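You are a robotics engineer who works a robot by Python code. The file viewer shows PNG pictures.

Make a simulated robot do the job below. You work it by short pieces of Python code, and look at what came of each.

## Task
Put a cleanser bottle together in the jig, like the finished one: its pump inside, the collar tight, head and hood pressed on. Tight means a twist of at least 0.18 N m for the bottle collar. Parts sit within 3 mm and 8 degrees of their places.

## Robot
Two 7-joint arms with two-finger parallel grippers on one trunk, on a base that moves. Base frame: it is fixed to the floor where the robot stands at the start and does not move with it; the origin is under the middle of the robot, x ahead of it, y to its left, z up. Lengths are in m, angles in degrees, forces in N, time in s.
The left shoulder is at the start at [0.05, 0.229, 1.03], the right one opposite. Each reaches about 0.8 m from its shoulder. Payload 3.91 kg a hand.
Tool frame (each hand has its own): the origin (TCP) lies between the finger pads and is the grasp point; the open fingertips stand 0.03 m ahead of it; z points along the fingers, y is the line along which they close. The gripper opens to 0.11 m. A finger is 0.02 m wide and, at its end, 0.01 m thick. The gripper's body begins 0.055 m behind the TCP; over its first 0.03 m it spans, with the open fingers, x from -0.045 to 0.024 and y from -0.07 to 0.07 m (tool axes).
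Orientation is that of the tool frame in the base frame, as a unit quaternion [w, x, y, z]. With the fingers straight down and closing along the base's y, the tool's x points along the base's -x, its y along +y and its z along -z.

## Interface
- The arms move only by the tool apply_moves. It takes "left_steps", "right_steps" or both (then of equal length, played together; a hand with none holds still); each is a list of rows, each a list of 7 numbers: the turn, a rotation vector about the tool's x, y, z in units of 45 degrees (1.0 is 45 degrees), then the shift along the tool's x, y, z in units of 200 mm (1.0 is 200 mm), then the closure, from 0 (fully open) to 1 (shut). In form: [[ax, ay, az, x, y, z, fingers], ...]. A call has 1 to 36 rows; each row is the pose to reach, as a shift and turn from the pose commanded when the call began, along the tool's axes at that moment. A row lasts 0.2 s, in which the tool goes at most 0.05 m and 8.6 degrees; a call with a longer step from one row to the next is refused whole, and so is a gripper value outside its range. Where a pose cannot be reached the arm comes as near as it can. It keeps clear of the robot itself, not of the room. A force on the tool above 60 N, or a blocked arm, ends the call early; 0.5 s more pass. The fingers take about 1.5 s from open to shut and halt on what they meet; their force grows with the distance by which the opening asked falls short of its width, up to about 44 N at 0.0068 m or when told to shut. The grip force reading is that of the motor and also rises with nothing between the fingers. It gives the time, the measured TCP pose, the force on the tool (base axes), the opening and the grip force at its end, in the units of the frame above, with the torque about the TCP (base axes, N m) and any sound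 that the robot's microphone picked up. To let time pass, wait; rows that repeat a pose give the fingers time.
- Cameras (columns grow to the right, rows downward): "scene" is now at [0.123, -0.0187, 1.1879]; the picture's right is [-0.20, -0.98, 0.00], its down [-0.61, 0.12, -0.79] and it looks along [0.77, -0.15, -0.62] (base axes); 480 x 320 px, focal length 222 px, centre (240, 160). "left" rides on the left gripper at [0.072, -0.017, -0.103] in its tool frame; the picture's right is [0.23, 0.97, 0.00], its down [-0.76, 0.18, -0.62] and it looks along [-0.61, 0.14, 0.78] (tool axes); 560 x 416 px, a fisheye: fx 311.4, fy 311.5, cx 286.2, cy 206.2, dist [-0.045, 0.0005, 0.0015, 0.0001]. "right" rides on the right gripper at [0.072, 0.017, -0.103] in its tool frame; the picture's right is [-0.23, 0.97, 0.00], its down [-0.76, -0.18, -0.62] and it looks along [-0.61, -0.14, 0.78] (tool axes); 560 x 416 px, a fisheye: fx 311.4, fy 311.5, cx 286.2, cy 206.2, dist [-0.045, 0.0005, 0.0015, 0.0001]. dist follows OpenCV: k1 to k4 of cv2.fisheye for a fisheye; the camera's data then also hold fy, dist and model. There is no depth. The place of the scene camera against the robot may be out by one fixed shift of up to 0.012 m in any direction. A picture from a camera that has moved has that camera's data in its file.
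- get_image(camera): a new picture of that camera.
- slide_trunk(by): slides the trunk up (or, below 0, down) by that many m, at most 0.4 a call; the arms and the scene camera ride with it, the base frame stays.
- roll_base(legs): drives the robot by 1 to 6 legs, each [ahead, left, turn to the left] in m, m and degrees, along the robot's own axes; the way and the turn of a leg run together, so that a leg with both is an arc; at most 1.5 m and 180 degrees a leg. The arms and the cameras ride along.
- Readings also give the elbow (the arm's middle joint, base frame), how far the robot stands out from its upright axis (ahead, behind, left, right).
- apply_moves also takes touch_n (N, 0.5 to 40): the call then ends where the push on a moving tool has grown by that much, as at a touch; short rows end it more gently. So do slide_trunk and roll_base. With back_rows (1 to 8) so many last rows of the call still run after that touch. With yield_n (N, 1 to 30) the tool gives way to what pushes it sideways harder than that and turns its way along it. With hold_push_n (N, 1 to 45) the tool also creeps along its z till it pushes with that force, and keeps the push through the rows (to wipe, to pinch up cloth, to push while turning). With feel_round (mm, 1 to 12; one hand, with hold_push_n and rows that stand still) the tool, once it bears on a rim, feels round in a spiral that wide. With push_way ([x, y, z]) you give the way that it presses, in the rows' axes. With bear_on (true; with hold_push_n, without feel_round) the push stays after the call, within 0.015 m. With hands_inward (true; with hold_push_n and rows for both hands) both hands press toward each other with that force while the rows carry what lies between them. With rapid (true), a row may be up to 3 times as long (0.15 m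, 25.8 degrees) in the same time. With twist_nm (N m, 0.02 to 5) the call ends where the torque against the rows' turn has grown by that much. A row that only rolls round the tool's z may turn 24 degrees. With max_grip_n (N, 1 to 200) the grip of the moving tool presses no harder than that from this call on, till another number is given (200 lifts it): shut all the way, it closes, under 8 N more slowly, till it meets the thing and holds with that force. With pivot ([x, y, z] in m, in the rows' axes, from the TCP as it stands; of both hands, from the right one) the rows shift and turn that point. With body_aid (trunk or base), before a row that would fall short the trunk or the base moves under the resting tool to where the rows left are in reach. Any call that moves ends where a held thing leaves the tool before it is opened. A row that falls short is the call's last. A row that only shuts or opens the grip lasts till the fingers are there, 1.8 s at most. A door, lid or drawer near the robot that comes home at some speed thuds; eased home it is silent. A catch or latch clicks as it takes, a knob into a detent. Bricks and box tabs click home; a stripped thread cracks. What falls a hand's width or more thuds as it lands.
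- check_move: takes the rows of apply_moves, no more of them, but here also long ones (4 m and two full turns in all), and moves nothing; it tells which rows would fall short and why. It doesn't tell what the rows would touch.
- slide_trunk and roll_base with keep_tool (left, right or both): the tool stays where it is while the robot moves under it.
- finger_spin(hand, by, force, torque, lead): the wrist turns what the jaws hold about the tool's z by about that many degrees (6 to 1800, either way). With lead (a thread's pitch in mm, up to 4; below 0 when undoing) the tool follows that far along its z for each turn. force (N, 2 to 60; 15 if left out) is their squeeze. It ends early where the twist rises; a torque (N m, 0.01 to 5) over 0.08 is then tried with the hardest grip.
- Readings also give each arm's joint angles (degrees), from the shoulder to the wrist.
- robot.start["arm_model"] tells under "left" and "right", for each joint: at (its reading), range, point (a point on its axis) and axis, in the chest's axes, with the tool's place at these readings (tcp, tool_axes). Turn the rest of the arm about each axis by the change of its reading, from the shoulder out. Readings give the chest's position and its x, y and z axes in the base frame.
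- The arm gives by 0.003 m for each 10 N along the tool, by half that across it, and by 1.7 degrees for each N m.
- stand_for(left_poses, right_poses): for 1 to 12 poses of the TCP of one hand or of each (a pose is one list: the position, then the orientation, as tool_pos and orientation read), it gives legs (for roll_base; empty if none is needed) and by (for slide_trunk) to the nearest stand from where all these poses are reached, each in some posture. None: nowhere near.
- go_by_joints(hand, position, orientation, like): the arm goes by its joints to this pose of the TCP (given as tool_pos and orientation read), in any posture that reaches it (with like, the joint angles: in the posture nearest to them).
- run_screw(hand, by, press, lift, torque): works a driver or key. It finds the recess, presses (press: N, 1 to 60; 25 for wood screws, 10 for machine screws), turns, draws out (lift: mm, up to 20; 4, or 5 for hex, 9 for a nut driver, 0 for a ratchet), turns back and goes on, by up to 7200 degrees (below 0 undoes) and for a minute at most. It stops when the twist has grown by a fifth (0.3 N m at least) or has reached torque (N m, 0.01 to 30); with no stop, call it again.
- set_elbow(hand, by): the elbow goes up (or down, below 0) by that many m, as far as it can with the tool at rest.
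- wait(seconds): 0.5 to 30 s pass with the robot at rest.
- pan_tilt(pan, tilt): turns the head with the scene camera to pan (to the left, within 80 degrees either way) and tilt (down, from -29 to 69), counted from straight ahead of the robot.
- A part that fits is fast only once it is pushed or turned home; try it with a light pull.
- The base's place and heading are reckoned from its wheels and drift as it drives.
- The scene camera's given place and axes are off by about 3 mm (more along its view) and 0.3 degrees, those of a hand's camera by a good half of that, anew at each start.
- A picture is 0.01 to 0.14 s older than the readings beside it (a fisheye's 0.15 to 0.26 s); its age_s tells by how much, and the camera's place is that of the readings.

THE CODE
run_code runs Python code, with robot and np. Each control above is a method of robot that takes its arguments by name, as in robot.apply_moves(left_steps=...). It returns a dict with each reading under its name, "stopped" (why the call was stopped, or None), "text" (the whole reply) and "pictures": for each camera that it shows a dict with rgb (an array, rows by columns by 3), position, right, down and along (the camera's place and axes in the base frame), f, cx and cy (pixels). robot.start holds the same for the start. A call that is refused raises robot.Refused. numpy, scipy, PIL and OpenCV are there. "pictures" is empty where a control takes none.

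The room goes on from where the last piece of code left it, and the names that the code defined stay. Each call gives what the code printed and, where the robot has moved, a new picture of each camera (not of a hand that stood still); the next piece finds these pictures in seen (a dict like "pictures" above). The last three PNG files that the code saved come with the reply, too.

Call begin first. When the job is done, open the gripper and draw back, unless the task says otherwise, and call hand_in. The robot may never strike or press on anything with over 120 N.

Request:
begin()

```text
The code runs in /workdir/runs/start0.
clock: 0.0
left_tool_pos: [0.4705, 0.097, 1.1649]
left_orientation: [0.0, 0.0, 1.0, 0.0]
left_wrist_force: [0.7, 0.5, -0.1]
left_wrist_torque: [0.0, 0.02, -0.02]
left_width: 0.1104
left_finger_force: 0.1
left_joint angles: [128.2, 15.7, -91.2, 60.5, -60.7, 115.2, -129.0]
left_elbow: [0.2876, 0.2962, 1.2162]
right_tool_pos: [0.3859, -0.2874, 1.1069]
right_orientation: [0.0, 0.0, 1.0, 0.0]
right_wrist_force: [0.3, 0.2, 0.0]
right_wrist_torque: [-0.02, -0.01, 0.01]
right_width: 0.1099
right_finger_force: 0.0
right_joint angles: [-16.1, 136.0, 38.9, 97.5, -44.2, 96.4, -147.2]
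right_elbow: [0.1288, -0.4333, 1.2452]
trunk travel left (down, up): [-0.25, 0.253]
robot x, y, heading: [0.0012, -0.001, -0.3]
stands out: [0.519, 0.295, 0.357, 0.51]
chest position: [0.0003, -0.0002, 1.0296]
chest axes: [[1.0, 0.0, 0.0], [0.0, 1.0, 0.0], [0.0, 0.0, 1.0]]
head pan, tilt: [-11.3, 38.2]
at 0 s; pictures: scene, right, left
```

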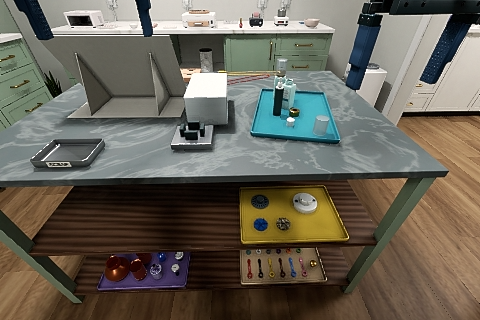

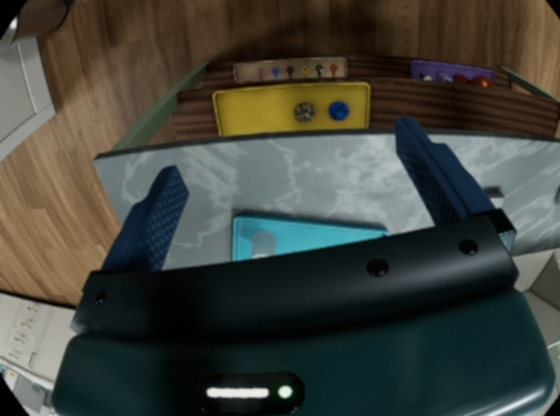

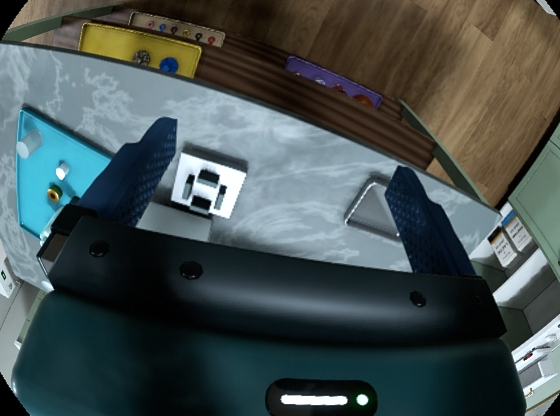

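```python
from PIL import Image
import json
def show(o,d=0):
    if isinstance(o,dict):
        for k,v in o.items():
            if isinstance(v,dict):
                print(' '*d+k+':'); show(v,d+2)
            elif isinstance(v,np.ndarray) and v.size>20: print(' '*d+k,v.shape)
            else: print(' '*d+str(k),v)
show(robot.start)
def crop(p,box,s,name):
    im=Image.fromarray(p['rgb']).crop(box)
    im=im.resize((im.width*s,im.height*s),Image.BICUBIC); im.save(name)
p=robot.start['pictures']['scene']
crop(p,(150,35,360,165),5,'a.png')
crop(p,(0,0,480,320),3,'b.png')
```

```text
stopped None
text clock: 0.0
left_tool_pos: [0.4705, 0.097, 1.1649]
left_orientation: [0.0, 0.0, 1.0, 0.0]
left_wrist_force: [0.7, 0.5, -0.1]
left_wrist_torque: [0.0, 0.02, -0.02]
left_width: 0.1104
left_finger_force: 0.1
left_joint angles: [128.2, 15.7, -91.2, 60.5, -60.7, 115.2, -129.0]
left_elbow: [0.2876, 0.2962, 1.2162]
right_tool_pos: [0.3859, -0.2874, 1.1069]
right_orientation: [0.0, 0.0, 1.0, 0.0]
right_wrist_force: [0.3, 0.2, 0.0]
right_wrist_torque: [-0.02, -0.01, 0.01]
right_width: 0.1099
right_finger_force: 0.0
right_joint angles: [-16.1, 136.0, 38.9, 97.5, -44.2, 96.4, -147.2]
right_elbow: [0.1288, -0.4333, 1.2452]
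trunk travel left (down, up): [-0.25, 0.253]
robot x, y, heading: [0.0012, -0.001, -0.3]
stands out: [0.519, 0.295, 0.357, 0.51]
chest position: [0.0003, -0.0002, 1.0296]
chest axes: [[1.0, 0.0, 0.0], [0.0, 1.0, 0.0], [0.0, 0.0, 1.0]]
head pan, tilt: [-11.3, 38.2]
clock 0.0
left_tool_pos [0.4705, 0.097, 1.1649]
left_orientation [0.0, 0.0, 1.0, 0.0]
left_wrist_force [0.7, 0.5, -0.1]
left_wrist_torque [0.0, 0.02, -0.02]
left_width 0.1104
left_finger_force 0.1
left_joint angles [128.2, 15.7, -91.2, 60.5, -60.7, 115.2, -129.0]
left_elbow [0.2876, 0.2962, 1.2162]
right_tool_pos [0.3859, -0.2874, 1.1069]
right_orientation [0.0, 0.0, 1.0, 0.0]
right_wrist_force [0.3, 0.2, 0.0]
right_wrist_torque [-0.02, -0.01, 0.01]
right_width 0.1099
right_finger_force 0.0
right_joint angles [-16.1, 136.0, 38.9, 97.5, -44.2, 96.4, -147.2]
right_elbow [0.1288, -0.4333, 1.2452]
trunk travel left (down, up) [-0.25, 0.253]
robot x, y, heading [0.0012, -0.001, -0.3]
stands out [0.519, 0.295, 0.357, 0.51]
chest position [0.0003, -0.0002, 1.0296]
chest axes [[1.0, 0.0, 0.0], [0.0, 1.0, 0.0], [0.0, 0.0, 1.0]]
head pan, tilt [-11.3, 38.2]
pictures:
  scene:
    position [ 0.123  -0.0187  1.1879]
    right [-0.1956 -0.9807  0.    ]
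    down [-0.6061  0.1209 -0.7861]
    along [ 0.771  -0.1537 -0.6181]
    f 221.5
    cx 240.0
    cy 160.0
    age_s 0.024
    rgb (320, 480, 3)
  right:
    position [ 0.3127 -0.2692  1.2085]
    right [ 2.259e-01  9.742e-01 -8.000e-04]
    down [ 0.7622 -0.1763  0.6228]
    along [ 0.6065 -0.1413 -0.7823]
    f 311.4
    cx 286.2
    cy 206.2
    fy 311.5
    dist [-0.045   0.0005  0.0015  0.0001]
    model fisheye
    age_s 0.249
    rgb (416, 560, 3)
  left:
    position [0.3983 0.0793 1.2675]
    right [-2.283e-01  9.736e-01 -3.000e-04]
    down [0.7609 0.1786 0.6238]
    along [ 0.6074  0.1421 -0.7815]
    f 311.4
    cx 286.2
    cy 206.2
    fy 311.5
    dist [-0.045   0.0005  0.0015  0.0001]
    model fisheye
    age_s 0.182
    rgb (416, 560, 3)
arm_model:
  left:
    at [128.2, 15.73, -91.17, 60.46, -60.68, 115.16, -128.95]
    range [[-66.0, 170.0], [-23.0, 147.0], [-147.0, 147.0], [2.0, 144.0], [-164.0, 164.0], [-115.0, 115.0], [-172.0, 172.0]]
    point [[0.05, 0.1646, 0.0], [0.05, 0.229, 0.0], [0.1203, 0.2542, 0.0554], [0.289, 0.2938, 0.1876], [0.3546, 0.2405, 0.2373], [0.4707, 0.0969, 0.324], [0.4707, 0.0969, 0.269]]
    axis [[0.0, -1.0, 0.0], [-0.6184, 0.0, 0.7858], [-0.7564, -0.2711, -0.5953], [0.6139, 0.0197, -0.7891], [-0.5692, 0.7036, -0.4253], [0.7774, 0.6289, 0.0], [-0.0001, 0.0001, 1.0]]
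    slides [False, False, False, False, False, False, False]
    tcp [0.4707, 0.0969, 0.134]
    tool_axes [[-1.0, -0.0004, -0.0001], [-0.0004, 1.0, -0.0001], [0.0001, -0.0001, -1.0]]
  right:
    at [-16.05, 136.03, 38.91, 97.47, -44.19, 96.43, -147.19]
    range [[-66.0, 170.0], [-23.0, 147.0], [-147.0, 147.0], [2.0, 144.0], [-164.0, 164.0], [-115.0, 115.0], [-172.0, 172.0]]
    point [[0.05, -0.1646, 0.0], [0.05, -0.229, 0.0], [0.0685, -0.2936, 0.0643], [0.129, -0.4352, 0.2185], [0.2154, -0.3961, 0.2435], [0.3858, -0.2863, 0.2664], [0.3858, -0.2862, 0.2114]]
    axis [[0.0, -1.0, 0.0], [-0.961, 0.0, 0.2765], [0.199, -0.6943, 0.6916], [-0.4543, 0.56, 0.6929], [0.8352, 0.5384, 0.1124], [-0.5419, 0.8405, 0.0003], [0.0001, 0.0004, -1.0]]
    slides [False, False, False, False, False, False, False]
    tcp [0.3858, -0.2862, 0.0764]
    tool_axes [[-1.0, -0.0001, -0.0001], [-0.0001, 1.0, 0.0004], [0.0001, 0.0004, -1.0]]
at 0 s; pictures: a.png, b.png
```

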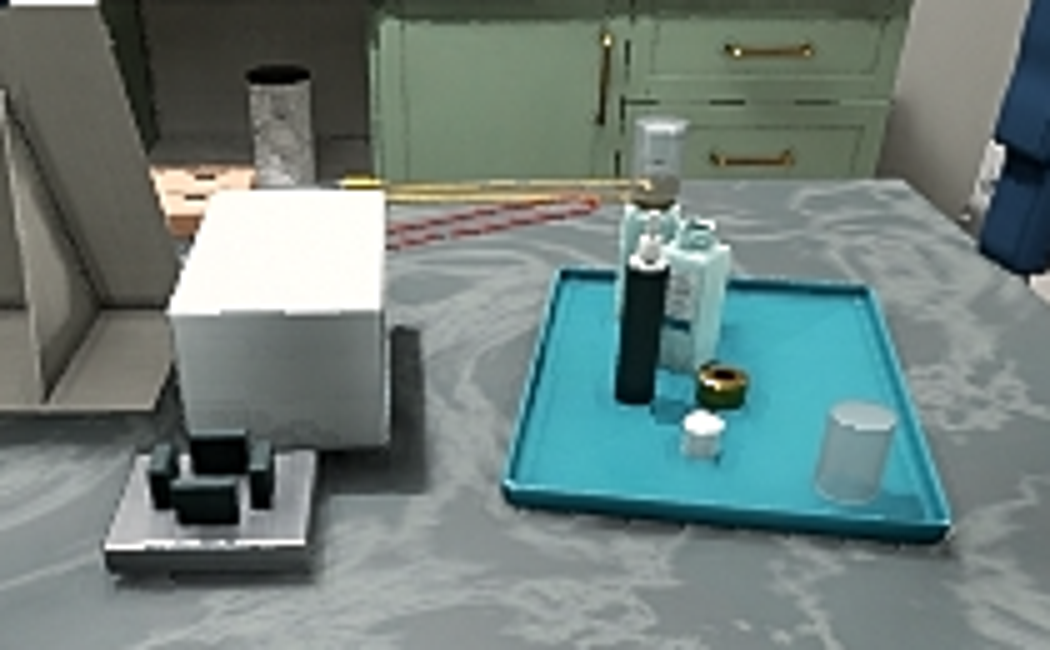

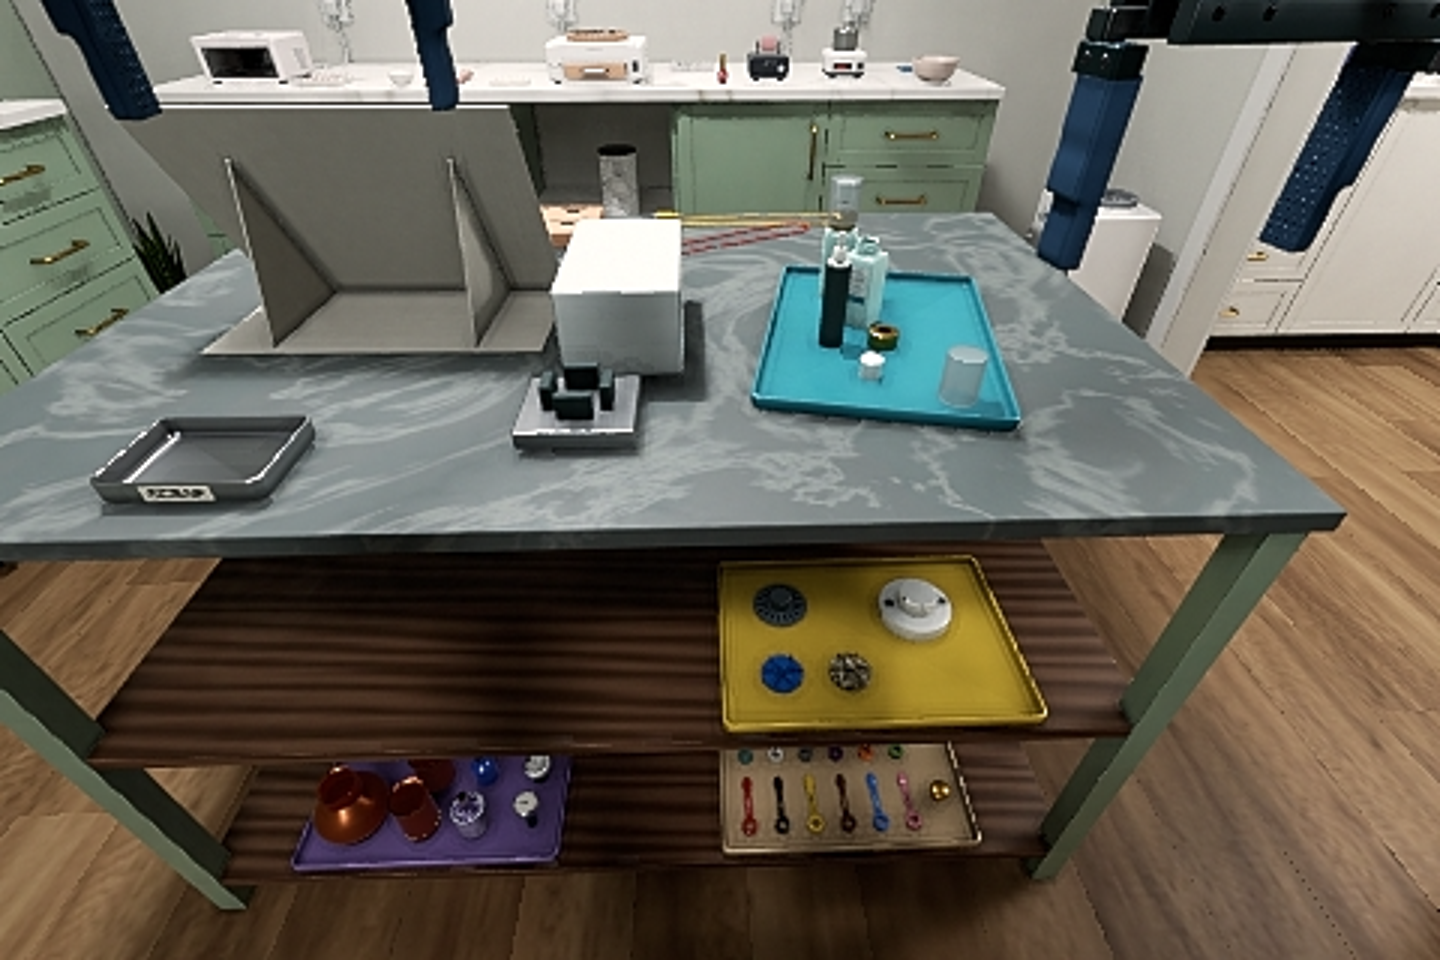

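```python
import cv2
from scipy.spatial.transform import Rotation as Rot
np.set_printoptions(precision=4,suppress=True,linewidth=150)
def camR(p): return np.array([p['right'],p['down'],p['along']],float).T
def ray(p,u,v):
    if p.get('model')=='fisheye':
        x=(u-p['cx'])/p['f']; y=(v-p['cy'])/p['fy']; td=np.hypot(x,y); k=p['dist']; t=td
        for _ in range(20):
            t=td/(1+k[0]*t**2+k[1]*t**4+k[2]*t**6+k[3]*t**8)
        d=np.array([x/td*np.sin(t),y/td*np.sin(t),np.cos(t)]) if td>1e-9 else np.array([0,0,1.])
    else:
        d=np.array([(u-p['cx'])/p['f'],(v-p['cy'])/p['f'],1.])
    d=camR(p)@d
    return np.array(p['position'],float),d/np.linalg.norm(d)
def proj(p,X):
    X=np.atleast_2d(np.array(X,float)); c=(X-np.array(p['position']))@camR(p)
    if p.get('model')=='fisheye':
        r=np.hypot(c[:,0],c[:,1])+1e-12; t=np.arctan2(r,c[:,2]); k=p['dist']
        td=t*(1+k[0]*t**2+k[1]*t**4+k[2]*t**6+k[3]*t**8)
        o=np.c_[p['cx']+p['f']*td*c[:,0]/r,p['cy']+p['fy']*td*c[:,1]/r]
    else:
        o=np.c_[p['cx']+p['f']*c[:,0]/c[:,2],p['cy']+p['f']*c[:,1]/c[:,2]]
    return o if len(o)>1 else o[0]
def onz(p,u,v,z):
    o,d=ray(p,u,v); return o+d*(z-o[2])/d[2]
def tri(*obs):
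    A=np.zeros((3,3));b=np.zeros(3);rs=[]
    for p,u,v in obs:
        o,d=ray(p,u,v); M=np.eye(3)-np.outer(d,d); A+=M;b+=M@o; rs.append((o,M))
    X=np.linalg.solve(A,b)
    return X,[round(float(np.linalg.norm(M@(X-o))),4) for o,M in rs]
S0=robot.start['pictures']
print('tray corner',tri((S0['scene'],339.5,141),(S0['right'],234,216),(S0['left'],21,107)))
print('table corner',tri((S0['scene'],448,171),(S0['right'],95,157)))
print('hood top',tri((S0['scene'],322,118),(S0['left'],23,148)))
print('head',tri((S0['scene'],290.5,120),(S0['left'],61,172)))
print('collar',tri((S0['scene'],294.5,110),(S0['left'],53,192)))
print('jig corner',tri((S0['scene'],211.5,144),(S0['left'],180,153)),tri((S0['scene'],171,144),(S0['left'],246,172)))
crop(S0['left'],(0,80,280,280),4,'a.png')
```

```text
tray corner (array([ 0.6236, -0.4315,  0.8107]), [0.0017, 0.0017, 0.001])
table corner (array([ 0.4448, -0.6342,  0.8089]), [0.0008, 0.0008])
hood top (array([ 0.6924, -0.3954,  0.8585]), [0.0015, 0.0015])
head (array([ 0.7652, -0.3241,  0.8208]), [0.0017, 0.0017])
collar (array([ 0.8206, -0.3597,  0.8286]), [0.0025, 0.0025])
jig corner (array([ 0.6757, -0.0424,  0.8184]), [0.0002, 0.0002]) (array([0.6854, 0.075 , 0.8267]), [0.0019, 0.0019])
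at 0 s; pictures: a.png
```

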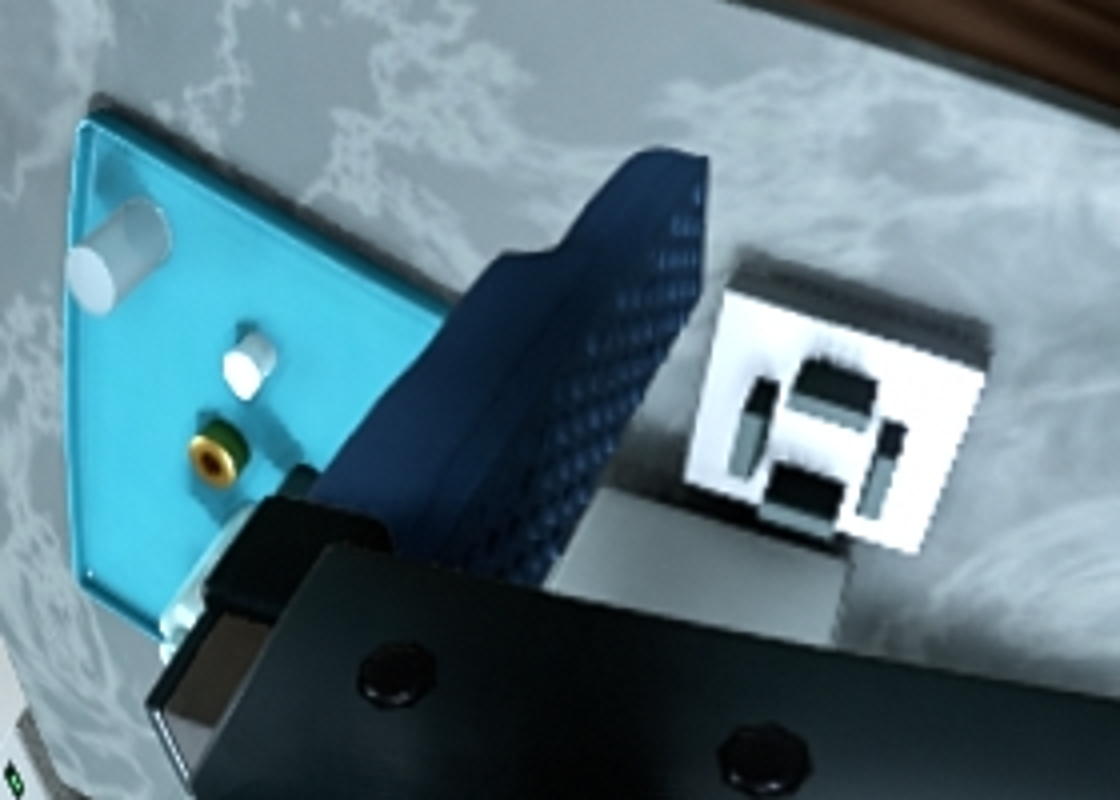

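```python
sc=S0['scene']
for n,(u,v,z) in dict(edgeL=(0,182,.80),edgeM=(240,176,.8),edgeR=(448,171,.8),trayNL=(251,133,.81),trayNR=(339,141,.81),trayFL=(262,89,.81),trayFR=(324,92,.81),stand=(277,114,.8),bottle=(287,108,.8),boxNR=(227,124,.8),boxNL=(188,124,.8),jig=(192,133,.82),easelR=(181,117,.8),shelf=(240,247,.5)).items():
    print(n,onz(sc,u,v,z))
q=[0,0,1,0]
r=robot.stand_for(right_poses=[[0.72,0.02,1.1]+q,[0.72,0.02,0.9]+q,[0.86,-0.33,0.9]+q,[0.86,-0.33,1.05]+q,[0.7,-0.39,0.83]+q])
print(r)
```

```text
edgeL [0.6371 0.4944 0.8   ]
edgeM [ 0.541 -0.102  0.8  ]
edgeR [ 0.4519 -0.6495  0.8   ]
trayNL [ 0.7273 -0.1758  0.81  ]
trayNR [ 0.6278 -0.4321  0.81  ]
trayFL [ 1.0993 -0.3179  0.81  ]
trayFR [ 1.0085 -0.5831  0.81  ]
stand [ 0.86   -0.3109  0.8   ]
bottle [ 0.903  -0.3678  0.8   ]
boxNR [ 0.8199 -0.1103  0.8   ]
boxNL [0.8472 0.0263 0.8   ]
jig [0.748  0.0124 0.82  ]
easelR [0.9069 0.0513 0.8   ]
shelf [ 0.5185 -0.0975  0.5   ]
{'stopped': None, 'text': 'legs: [[0.225, -0.075, 0.0], [0.0, 0.0, 30.0]]\nby: 0.1', 'legs': [[0.225, -0.075, 0.0], [0.0, 0.0, 30.0]], 'by': 0.1, 'pictures': {}}
at 0 s; pictures: scene
```

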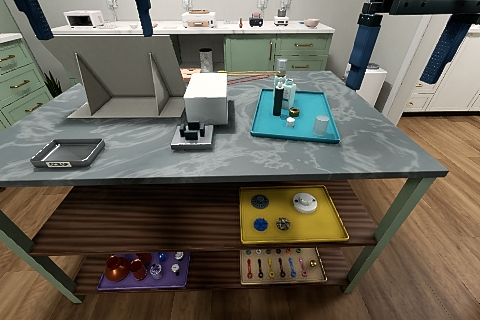

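```python
r=robot.slide_trunk(by=0.1); print(r['text'])
r=robot.pan_tilt(pan=0,tilt=69); print(r['text'])
```

```text
clock: 1.8
left_tool_pos: [0.471, 0.0964, 1.2631]
left_orientation: [0.0, -0.001, 1.0, 0.0]
left_wrist_force: [0.1, -0.7, 0.1]
left_wrist_torque: [0.01, 0.03, -0.05]
left_width: 0.1104
left_finger_force: 0.0
left_joint angles: [128.2, 15.7, -91.1, 60.3, -60.7, 115.3, -129.0]
left_elbow: [0.2912, 0.2949, 1.3163]
right_tool_pos: [0.3865, -0.2867, 1.2052]
right_orientation: [0.0, 0.0, 1.0, 0.001]
right_wrist_force: [0.2, 0.0, -1.3]
right_wrist_torque: [-0.03, -0.01, -0.02]
right_width: 0.1099
right_finger_force: 0.0
right_joint angles: [-16.1, 136.1, 38.9, 97.3, -44.1, 96.5, -147.2]
right_elbow: [0.1307, -0.4363, 1.346]
trunk travel left (down, up): [-0.35, 0.153]
robot x, y, heading: [0.0012, -0.001, -0.3]
stands out: [0.519, 0.295, 0.357, 0.51]
chest position: [-0.0005, -0.0002, 1.1291]
chest axes: [[1.0, 0.0, -0.0002], [0.0, 1.0, 0.0001], [0.0002, -0.0001, 1.0]]
head pan, tilt: [-11.3, 38.2]
clock: 3.1
left_tool_pos: [0.4706, 0.0964, 1.2636]
left_orientation: [0.0, 0.0, 1.0, 0.0]
left_wrist_force: [-1.3, -0.1, 0.0]
left_wrist_torque: [0.01, 0.01, -0.02]
left_width: 0.1104
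left_finger_force: 0.0
left_joint angles: [128.3, 15.6, -91.1, 60.3, -60.7, 115.3, -129.0]
left_elbow: [0.2883, 0.2946, 1.3159]
right_tool_pos: [0.3872, -0.2859, 1.2064]
right_orientation: [0.0, 0.0, 1.0, 0.0]
right_wrist_force: [0.1, 0.4, -0.3]
right_wrist_torque: [-0.01, -0.01, 0.04]
right_width: 0.1099
right_finger_force: 0.1
right_joint angles: [-16.0, 136.1, 39.0, 97.3, -44.1, 96.6, -147.2]
right_elbow: [0.1301, -0.4385, 1.3469]
trunk travel left (down, up): [-0.35, 0.153]
robot x, y, heading: [0.0012, -0.001, -0.3]
stands out: [0.518, 0.295, 0.357, 0.51]
chest position: [-0.0007, -0.0001, 1.1292]
chest axes: [[1.0, 0.0, 0.0], [0.0, 1.0, 0.0], [0.0, 0.0, 1.0]]
head pan, tilt: [0.0, 68.7]
at 3 s; pictures: scene, right, left
```

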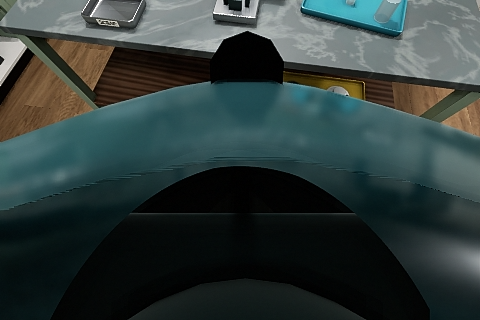

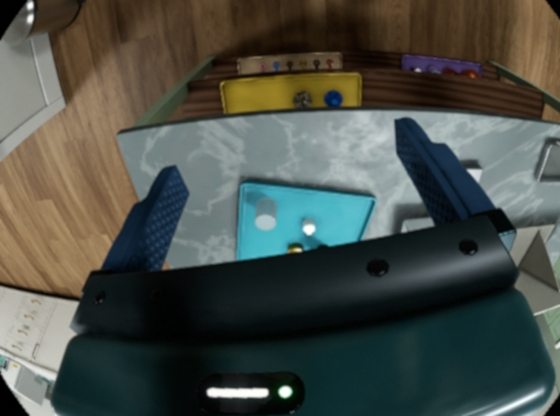

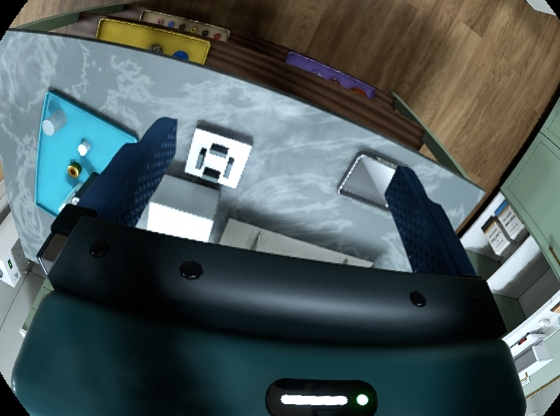

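```python
ST={'r':r}
GR={'left':0.0,'right':0.0}
def q2R(q): return Rot.from_quat([q[1],q[2],q[3],q[0]]).as_matrix()
def R2q(R):
    q=Rot.from_matrix(R).as_quat(); return [float(q[3]),float(q[0]),float(q[1]),float(q[2])]
def upd(r):
    if 'right_tool_pos' in r or 'left_tool_pos' in r:
        d=dict(ST['r']); d.update(r); ST['r']=d
    return r
def pose(h):
    r=ST['r']; return np.array(r[h+'_tool_pos'],float),q2R(r[h+'_orientation'])
def brief(r,h):
    print('t',r.get('clock'),'stop:',r.get('stopped'),'| pos',r.get(h+'_tool_pos'),'q',r.get(h+'_orientation'),'F',r.get(h+'_wrist_force'),'T',r.get(h+'_wrist_torque'),'w',r.get(h+'_width'),'gf',r.get(h+'_finger_force'),'\n   J',r.get(h+'_joint angles'),'elbow',r.get(h+'_elbow'))
    for l in r['text'].split('\n'):
        k=l.split(':')[0]
        if not (k.startswith('left_') or k.startswith('right_') or k in('clock','trunk travel left (down, up)','robot x, y, heading','stands out','chest position','chest axes','head pan, tilt')): print('   >',l)
RD=np.diag([-1.,1,-1])
def Rz(a): return Rot.from_euler('z',a,degrees=True).as_matrix()
def Ry(a): return Rot.from_euler('y',a,degrees=True).as_matrix()
def Rx(a): return Rot.from_euler('x',a,degrees=True).as_matrix()
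def ori(yaw=0,pitch=0,roll=0):
    # yaw about base z; pitch>0: fingers point forward (away from camera side)
    return Rz(yaw)@Ry(-pitch)@Rx(roll)@RD
def rows_to(h,P,R=None,g=None,step=0.03,astep=6,hold=0,frm=None):
    p0,R0=frm if frm else pose(h)
    if R is None: R=R0
    if g is None: g=GR[h]
    d=R0.T@(np.array(P,float)-p0); rv=Rot.from_matrix(R0.T@R).as_rotvec(degrees=True)
    n=int(max(1,np.ceil(np.linalg.norm(d)/step),np.ceil(np.linalg.norm(rv)/astep)))
    rows=[[*(rv*i/n/45),*(d*i/n/0.2),g] for i in range(1,n+1)]
    rows+= [rows[-1]]*hold
    return [[float(x) for x in r] for r in rows]
def move(h,P,R=None,g=None,step=0.03,astep=6,hold=0,quiet=False,**kw):
    if R is None: R=pose(h)[1]
    while True:
        rows=rows_to(h,P,R,g,step,astep,hold)
        r=upd(robot.apply_moves(**{h+'_steps':rows[:36]},**kw))
        if g is not None: GR[h]=g
        if len(rows)<=36 or r['stopped']: break
    if not quiet or r['stopped']: brief(r,h)
    return r
def chk(h,P,R):
    rows=rows_to(h,P,R,step=0.05,astep=8.5)
    print(robot.check_move(**{h+'_steps':rows[:36]})['text'])
def grip(h,g,n=1,**kw):
    r=upd(robot.apply_moves(**{h+'_steps':[[0,0,0,0,0,0,g]]*n},**kw)); GR[h]=g; brief(r,h); return r
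def img(c):
    r=robot.get_image(camera=c); return r['pictures'][c]
upd(robot.pan_tilt(pan=-11,tilt=38))
chk('right',[0.40,-0.25,1.17],ori(0,-25))
r=move('right',[0.40,-0.25,1.17],ori(0,-25))
```

```text
every row is in reach
t 5.9 stop: None | pos [0.3996, -0.2505, 1.1687] q [-0.216, -0.001, 0.976, 0.001] F [0.2, 0.7, -0.3] T [-0.03, 0.01, -0.04] w 0.1099 gf 0.0 
   J [-36.3, 144.9, 45.8, 84.3, -34.7, 110.1, -145.9] elbow [0.2157, -0.3947, 1.3318]
   > right joints allow a turn about the tool's z of: [320.0, -30.0]
at 6 s; pictures: scene, right
```

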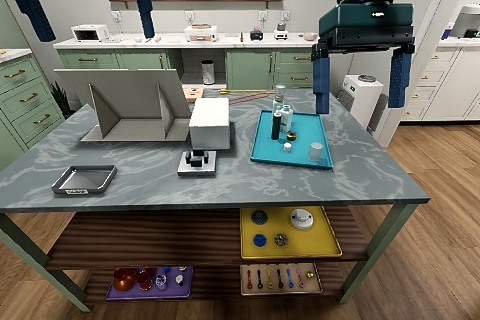

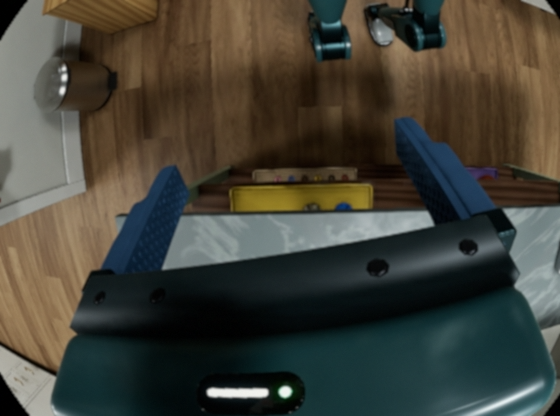

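```python
pA=img('right')
for z in (0.1,0.3,0.45,0.6): print(z,onz(pA,332,60,z),onz(pA,428,48,z),onz(pA,382,44,z))
r=move('right',[0.38,-0.25,1.05],ori(0,-28))
pB=img('right')
crop(pA,(260,0,480,110),4,'a.png');crop(pB,(260,0,480,110),4,'b.png')
```

```text
0.1 [ 0.1231 -0.1136  0.1   ] [0.1177 0.2934 0.1   ] [0.0848 0.0986 0.1   ]
0.3 [ 0.1659 -0.1337  0.3   ] [0.1614 0.2052 0.3   ] [0.134 0.043 0.3  ]
0.45 [ 0.198  -0.1488  0.45  ] [0.1942 0.139  0.45  ] [0.1709 0.0012 0.45  ]
0.6 [ 0.23   -0.1639  0.6   ] [0.2269 0.0728 0.6   ] [ 0.2078 -0.0405  0.6   ]
t 7.5 stop: None | pos [0.3788, -0.2495, 1.0525] q [-0.244, 0.0, 0.97, -0.003] F [-1.1, 0.5, 0.2] T [0.01, 0.05, 0.01] w 0.1099 gf 0.1 
   J [-43.8, 140.4, 41.1, 98.5, -40.2, 95.4, -143.3] elbow [0.2332, -0.4169, 1.2961]
   > right joints allow a turn about the tool's z of: [320.0, -40.0]
at 8 s; pictures: scene, right, a.png, b.png
```

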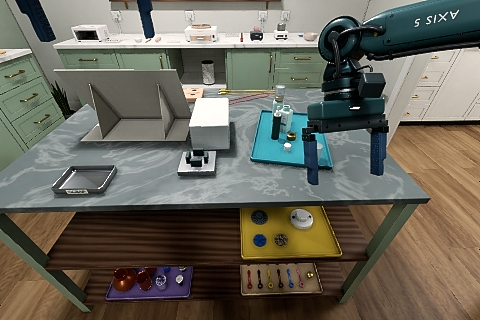

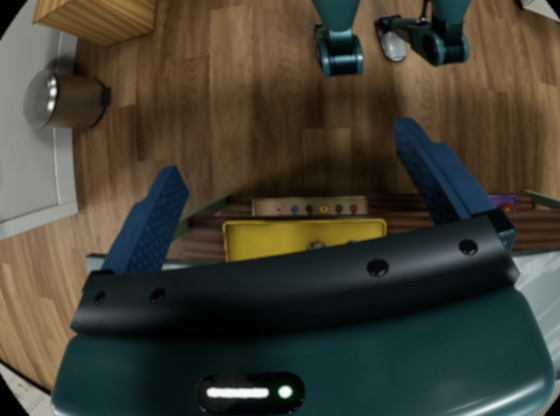

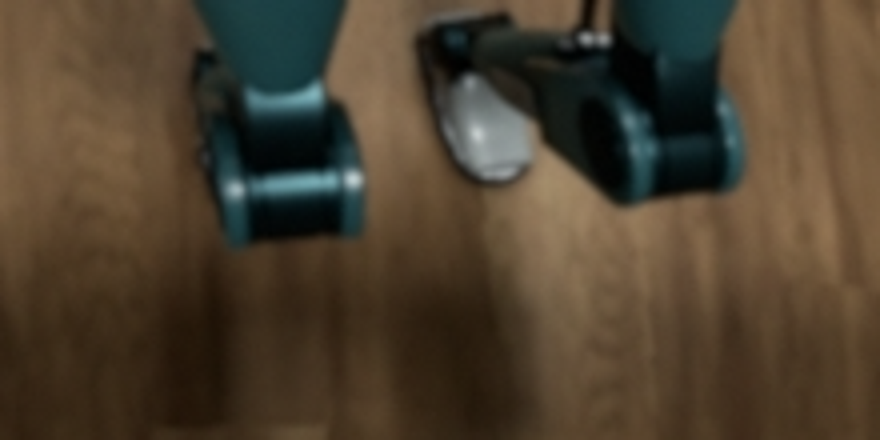

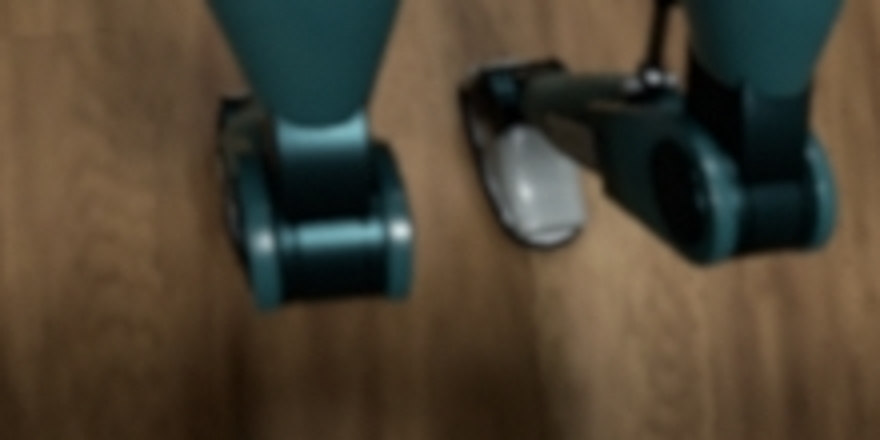

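```python
r=move('right',[0.38,-0.28,1.2],ori(0,0))
r=upd(robot.roll_base(legs=[[0,0,-8.9],[0.12,0.08,0]])); print(r['text'])
```

```text
t 9.2 stop: None | pos [0.38, -0.2799, 1.1991] q [0.0, 0.0, 1.0, 0.003] F [0.4, -0.5, 0.0] T [-0.01, 0.04, -0.02] w 0.1099 gf 0.0 
   J [-20.0, 132.2, 46.0, 99.8, -47.3, 98.5, -142.4] elbow [0.1381, -0.4475, 1.3334]
   > right joints allow a turn about the tool's z of: [320.0, -30.0]
clock: 11.5
left_tool_pos: [0.6109, 0.0809, 1.2635]
left_orientation: [0.0, 0.08, 0.997, -0.001]
left_wrist_force: [0.6, 0.1, 0.6]
left_wrist_torque: [0.02, 0.04, 0.02]
left_width: 0.1104
left_finger_force: 0.1
left_joint angles: [128.2, 15.8, -91.1, 60.6, -60.7, 115.2, -128.9]
left_elbow: [0.4595, 0.3039, 1.3146]
right_tool_pos: [0.4622, -0.2772, 1.1992]
right_orientation: [0.001, 0.08, 0.997, 0.003]
right_wrist_force: [0.0, -0.3, -1.0]
right_wrist_torque: [0.01, -0.02, -0.03]
right_width: 0.1099
right_finger_force: 0.0
right_joint angles: [-20.0, 132.1, 45.9, 100.0, -47.5, 98.3, -142.3]
right_elbow: [0.1938, -0.4017, 1.3299]
trunk travel left (down, up): [-0.35, 0.153]
robot x, y, heading: [0.1299, 0.0625, -9.1]
stands out: [0.519, 0.295, 0.357, 0.524]
chest position: [0.1316, 0.0604, 1.1295]
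chest axes: [[0.9873, -0.1589, -0.0004], [0.1589, 0.9873, -0.0002], [0.0004, 0.0002, 1.0]]
head pan, tilt: [-11.1, 37.9]
at 11 s; pictures: scene, right, left
```

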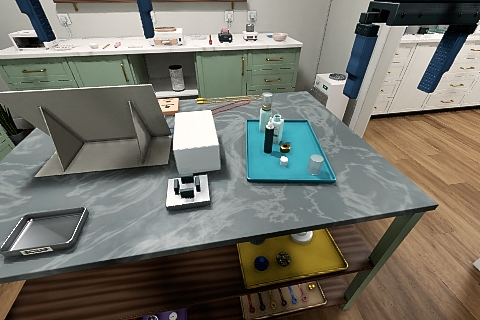

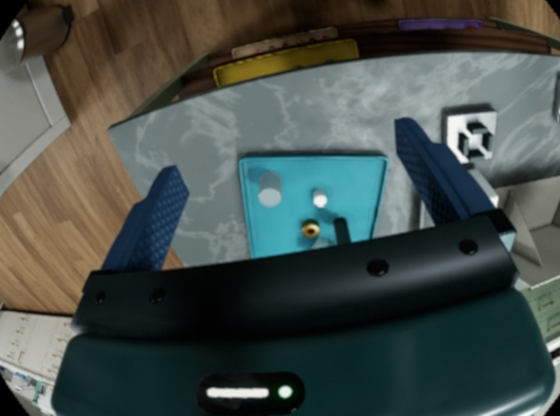

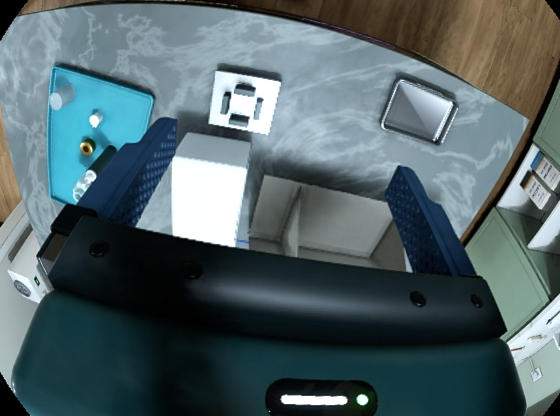

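```python
P1={k:seen[k] for k in seen}
print('edge',onz(P1['scene'],0,279,.8),onz(P1['scene'],438,204,.8))
r=upd(robot.roll_base(legs=[[0.15,0.0,0]],touch_n=10)); print(r['text'])
r=upd(robot.pan_tilt(pan=-8,tilt=42))
```

```text
edge [0.6281 0.4259 0.8   ] [ 0.4503 -0.6544  0.8   ]
clock: 17.9
left_tool_pos: [0.7509, 0.0583, 1.2634]
left_orientation: [0.0, 0.08, 0.997, -0.001]
left_wrist_force: [0.5, 0.6, -0.1]
left_wrist_torque: [-0.02, -0.03, 0.03]
left_width: 0.1104
left_finger_force: 0.0
left_joint angles: [128.2, 15.8, -91.1, 60.6, -60.7, 115.2, -128.9]
left_elbow: [0.6001, 0.2828, 1.3174]
right_tool_pos: [0.601, -0.3001, 1.1989]
right_orientation: [0.001, 0.079, 0.997, 0.003]
right_wrist_force: [-1.3, 0.1, 0.5]
right_wrist_torque: [0.0, -0.01, 0.03]
right_width: 0.1099
right_finger_force: 0.0
right_joint angles: [-20.0, 132.1, 45.9, 100.0, -47.5, 98.3, -142.3]
right_elbow: [0.3323, -0.428, 1.3301]
trunk travel left (down, up): [-0.35, 0.153]
robot x, y, heading: [0.2702, 0.0347, -9.2]
stands out: [0.518, 0.295, 0.357, 0.524]
chest position: [0.2687, 0.037, 1.1298]
chest axes: [[0.9874, -0.1585, 0.0], [0.1585, 0.9874, 0.0], [0.0, 0.0, 1.0]]
head pan, tilt: [-11.1, 37.9]
stops so far: 1
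stopped in leg 1: the robot was blocked (the scanner: something stands in the base's way); the commanded pose is now the measured one
at 19 s; pictures: scene, right, left
```

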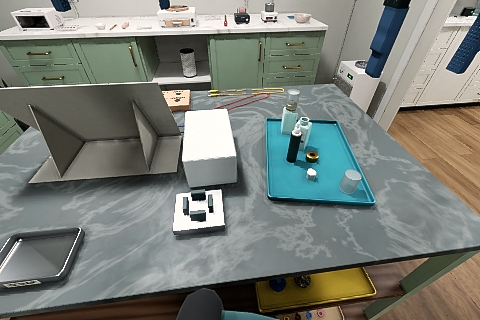

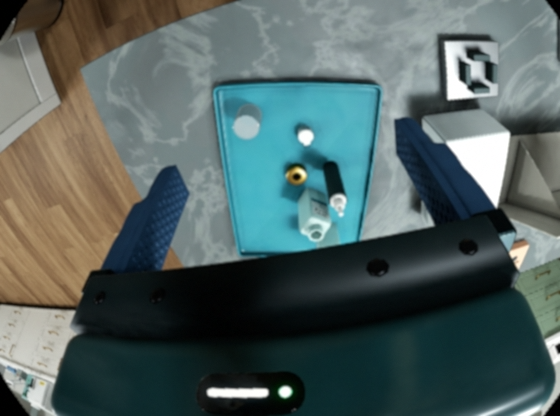

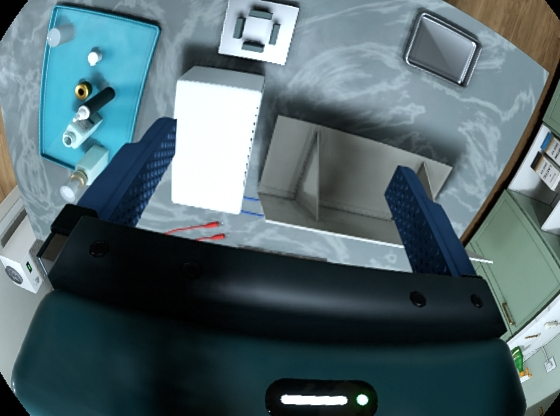

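```python
P2={k:seen[k] for k in seen}
crop(P2['scene'],(160,70,390,250),5,'a.png')
crop(P2['right'],(200,70,400,260),5,'b.png')
crop(P2['left'],(20,0,180,220),5,'c.png')
```

```text
at 19 s; pictures: a.png, b.png, c.png
```

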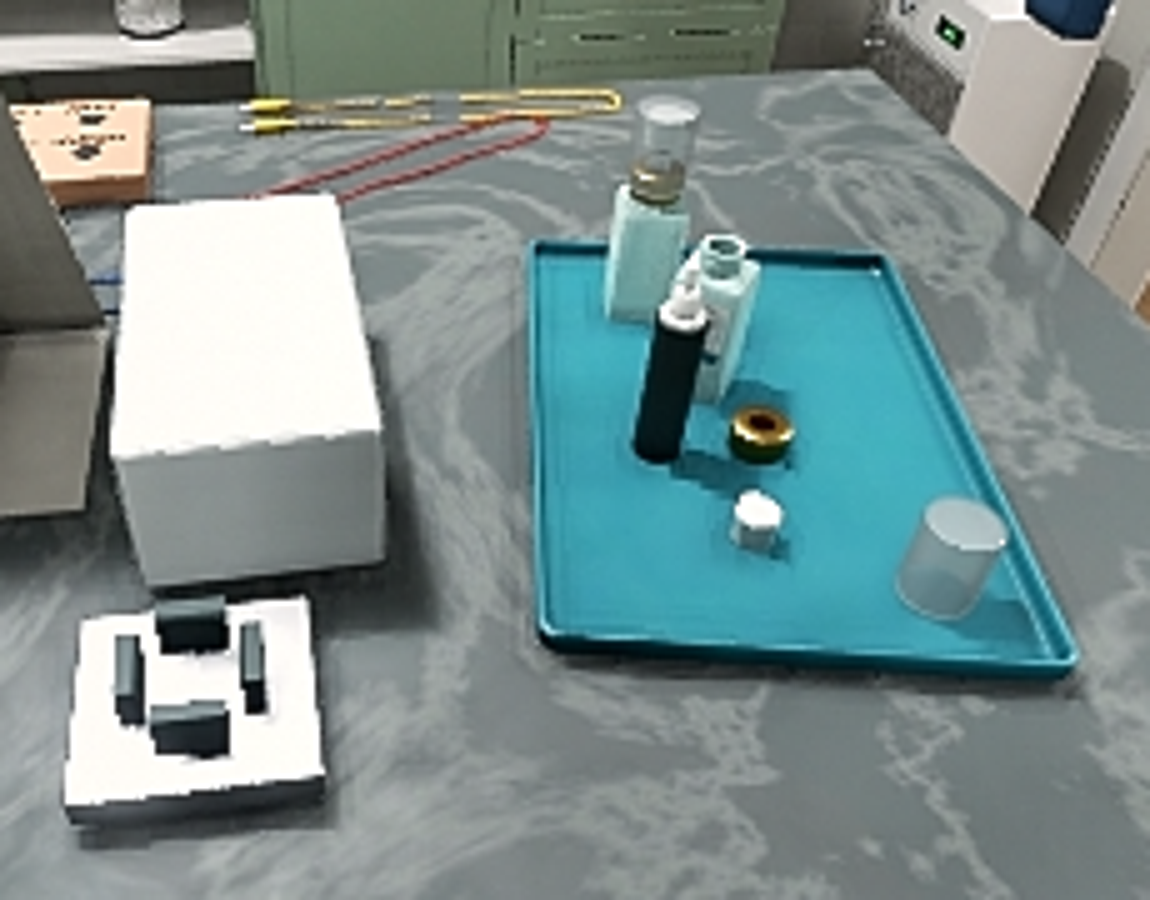

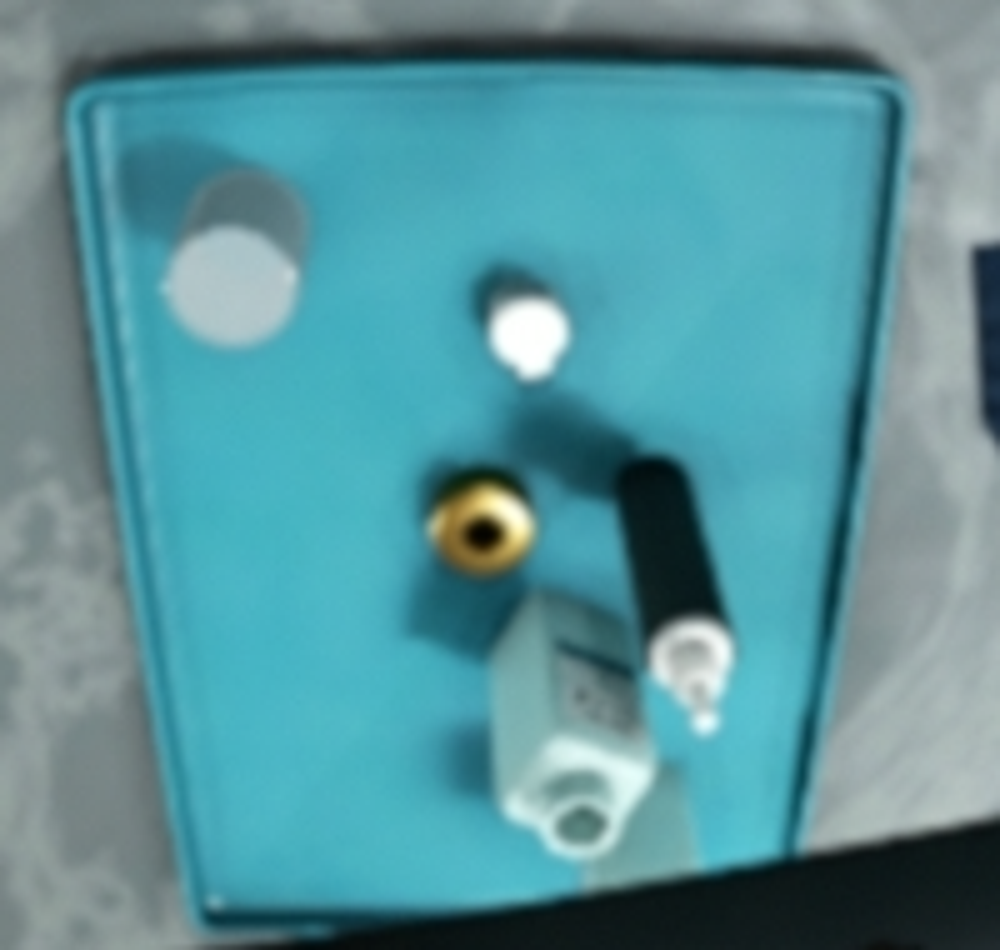

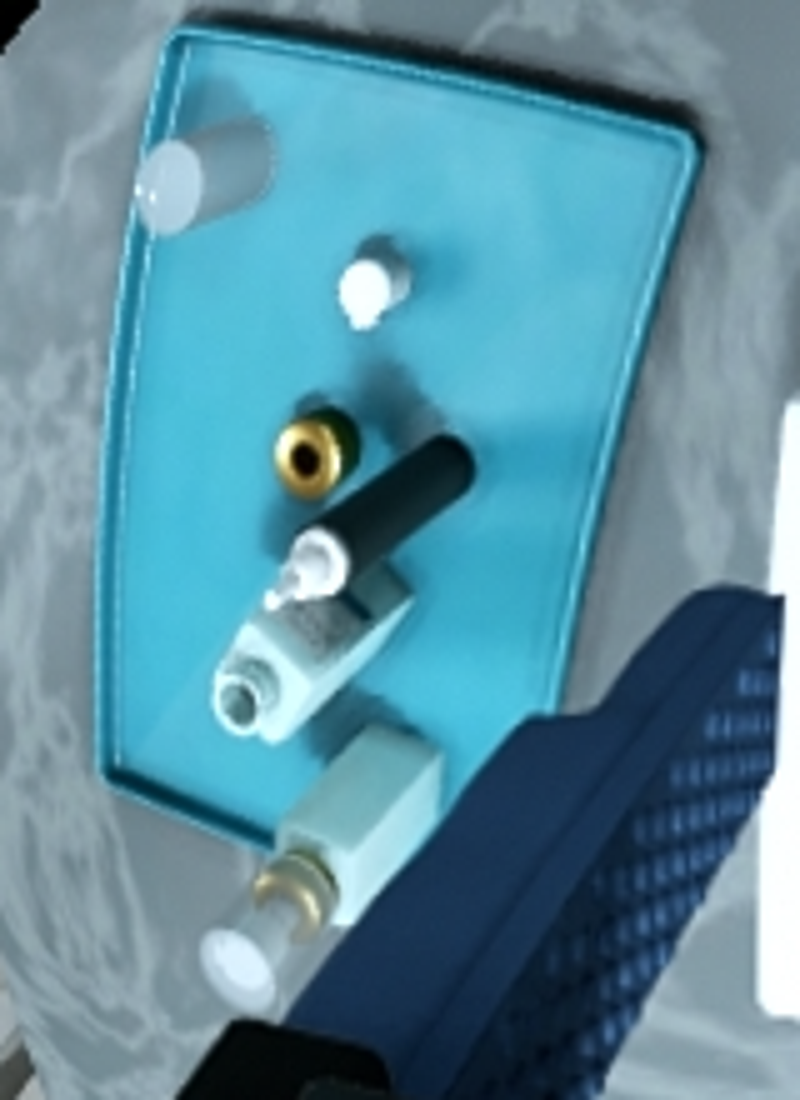

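```python
def c5(box,x,y,s=5): return (box[0]+(x+.5)/s-.5,box[1]+(y+.5)/s-.5)
bs,br,bl=(160,70),(200,70),(20,0)
def t3(n,s,r,l):
    ob=[]
    if s: ob.append((P2['scene'],*c5(bs,*s)))
    if r: ob.append((P2['right'],*c5(br,*r)))
    if l: ob.append((P2['left'],*c5(bl,*l)))
    print(n,tri(*ob), tri(*ob[-2:])[0])
t3('hood',(965,523),(232,288),(170,187))
t3('head',(758,509),(528,333),(365,287))
t3('collar',(762,423),(482,532),(305,458))
t3('pumpflange',(683,315),(692,660),(317,562))
t3('pumptip',(692,262),(705,720),(273,598))
t3('neck',(723,246),(580,825),(238,706))
t3('fin hood',(668,110),None,(238,965))
t3('trayNL',(540,635),(905,85),(700,140))
t3('trayNR',(1075,660),(72,95),(175,25))
```

```text
hood (array([ 0.6929, -0.4022,  0.8571]), [0.002, 0.0013, 0.0023]) [ 0.6933 -0.4043  0.8519]
head (array([ 0.7594, -0.3257,  0.8252]), [0.003, 0.0024, 0.0026]) [ 0.76   -0.3278  0.8186]
collar (array([ 0.8301, -0.3707,  0.823 ]), [0.0021, 0.0018, 0.0013]) [ 0.8309 -0.3725  0.8187]
pumpflange (array([ 0.8477, -0.3079,  0.908 ]), [0.0013, 0.001, 0.0014]) [ 0.8482 -0.3087  0.9059]
pumptip (array([ 0.8468, -0.3069,  0.9421]), [0.0036, 0.0027, 0.0023]) [ 0.8483 -0.3089  0.9366]
neck (array([ 0.904 , -0.3653,  0.9099]), [0.0024, 0.0022, 0.0009]) [ 0.9053 -0.3671  0.9062]
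fin hood (array([ 0.9923, -0.3614,  0.9631]), [0.0011, 0.0011]) [ 0.9923 -0.3614  0.9631]
trayNL (array([ 0.7212, -0.1754,  0.8119]), [0.0023, 0.0019, 0.0019]) [ 0.7211 -0.1759  0.8076]
trayNR (array([ 0.6209, -0.4303,  0.8172]), [0.0026, 0.0021, 0.0037]) [ 0.6204 -0.4341  0.809 ]
at 19 s; pictures: none, as the robot has not moved
```

```python
chk('right',[0.74,-0.27,1.02],ori(-15,50))
r=move('right',[0.74,-0.27,1.02],ori(-15,50))
```

```text
every row is in reach
t 21.3 stop: None | pos [0.7396, -0.2687, 1.0209] q [0.42, 0.119, 0.898, -0.057] F [-0.1, -0.4, 0.3] T [0.0, -0.03, -0.01] w 0.1099 gf 0.1 
   J [-44.7, 135.9, 38.5, 124.6, -130.8, 54.9, -78.9] elbow [0.4235, -0.4297, 1.2847]
   > right joints allow a turn about the tool's z of: [260.0, -100.0]
   > stops so far: 1
at 21 s; pictures: scene, right
```

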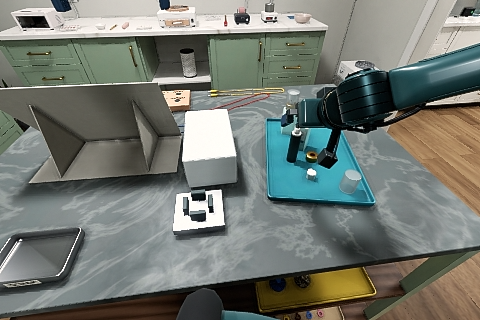

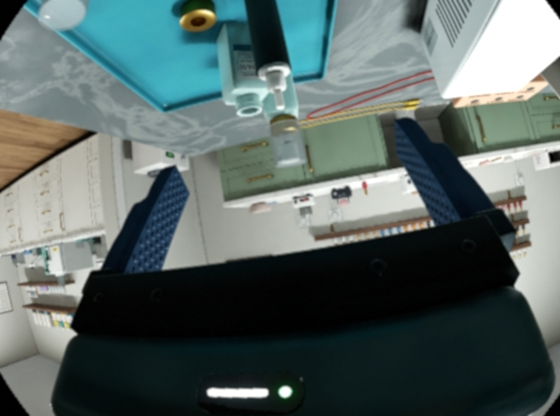

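```python
from PIL import ImageDraw
def zoom(p,X,half,name=None,N=800,up=(0,0,1),marks=None,lines=None,gamma=1.0):
    # virtual pinhole looking at X, half = half width in m at X
    o=np.array(p['position'],float); a=np.array(X,float)-o; D=np.linalg.norm(a); a/=D
    rt=np.cross(a,up); rt/=np.linalg.norm(rt); dn=np.cross(a,rt); f=N/2/(half/D)
    uu,vv=np.meshgrid(np.arange(N),np.arange(N))
    d=a+((uu-N/2)/f)[...,None]*rt+((vv-N/2)/f)[...,None]*dn
    m=proj(p,o+d.reshape(-1,3)).reshape(N,N,2).astype(np.float32)
    rgb=cv2.remap(p['rgb'],m[...,0],m[...,1],cv2.INTER_CUBIC)
    if gamma!=1: rgb=(255*(rgb/255.)**gamma).astype(np.uint8)
    v=dict(position=o,right=rt,down=dn,along=a,f=f,cx=N/2,cy=N/2,rgb=rgb)
    if name: draw(v,name,marks,lines)
    return v
def draw(v,name,marks=None,lines=None):
    im=Image.fromarray(v['rgb']); dr=ImageDraw.Draw(im)
    for M in (marks if marks is not None else []):
        u,w=proj(v,M); dr.line([u-6,w,u+6,w],fill=(255,0,0)); dr.line([u,w-6,u,w+6],fill=(255,0,0))
    for L in (lines or []):
        dr.line([tuple(x) for x in proj(v,L)],fill=(255,0,255),width=1)
    im.save(name)
def circ(c,r,n=48):
    t=np.linspace(0,2*np.pi,n+1); return np.c_[c[0]+r*np.cos(t),c[1]+r*np.sin(t),np.full(n+1,c[2])]
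V1=seen['right']
zoom(V1,[0.88,-0.335,0.89],0.1,'a.png')
chk('right',[0.93,-0.30,1.01],ori(-30,45))
```

```text
right hand would fall short: row 3, 4 (row 3: joint 1, 2 at its end (1 is at the shoulder); short by 0.009 m and 1.0 degrees; another posture of the arm reaches the last pose; with body_aid the robot looks for a place from which the rows are in reach)
at 21 s; pictures: scene, a.png
```

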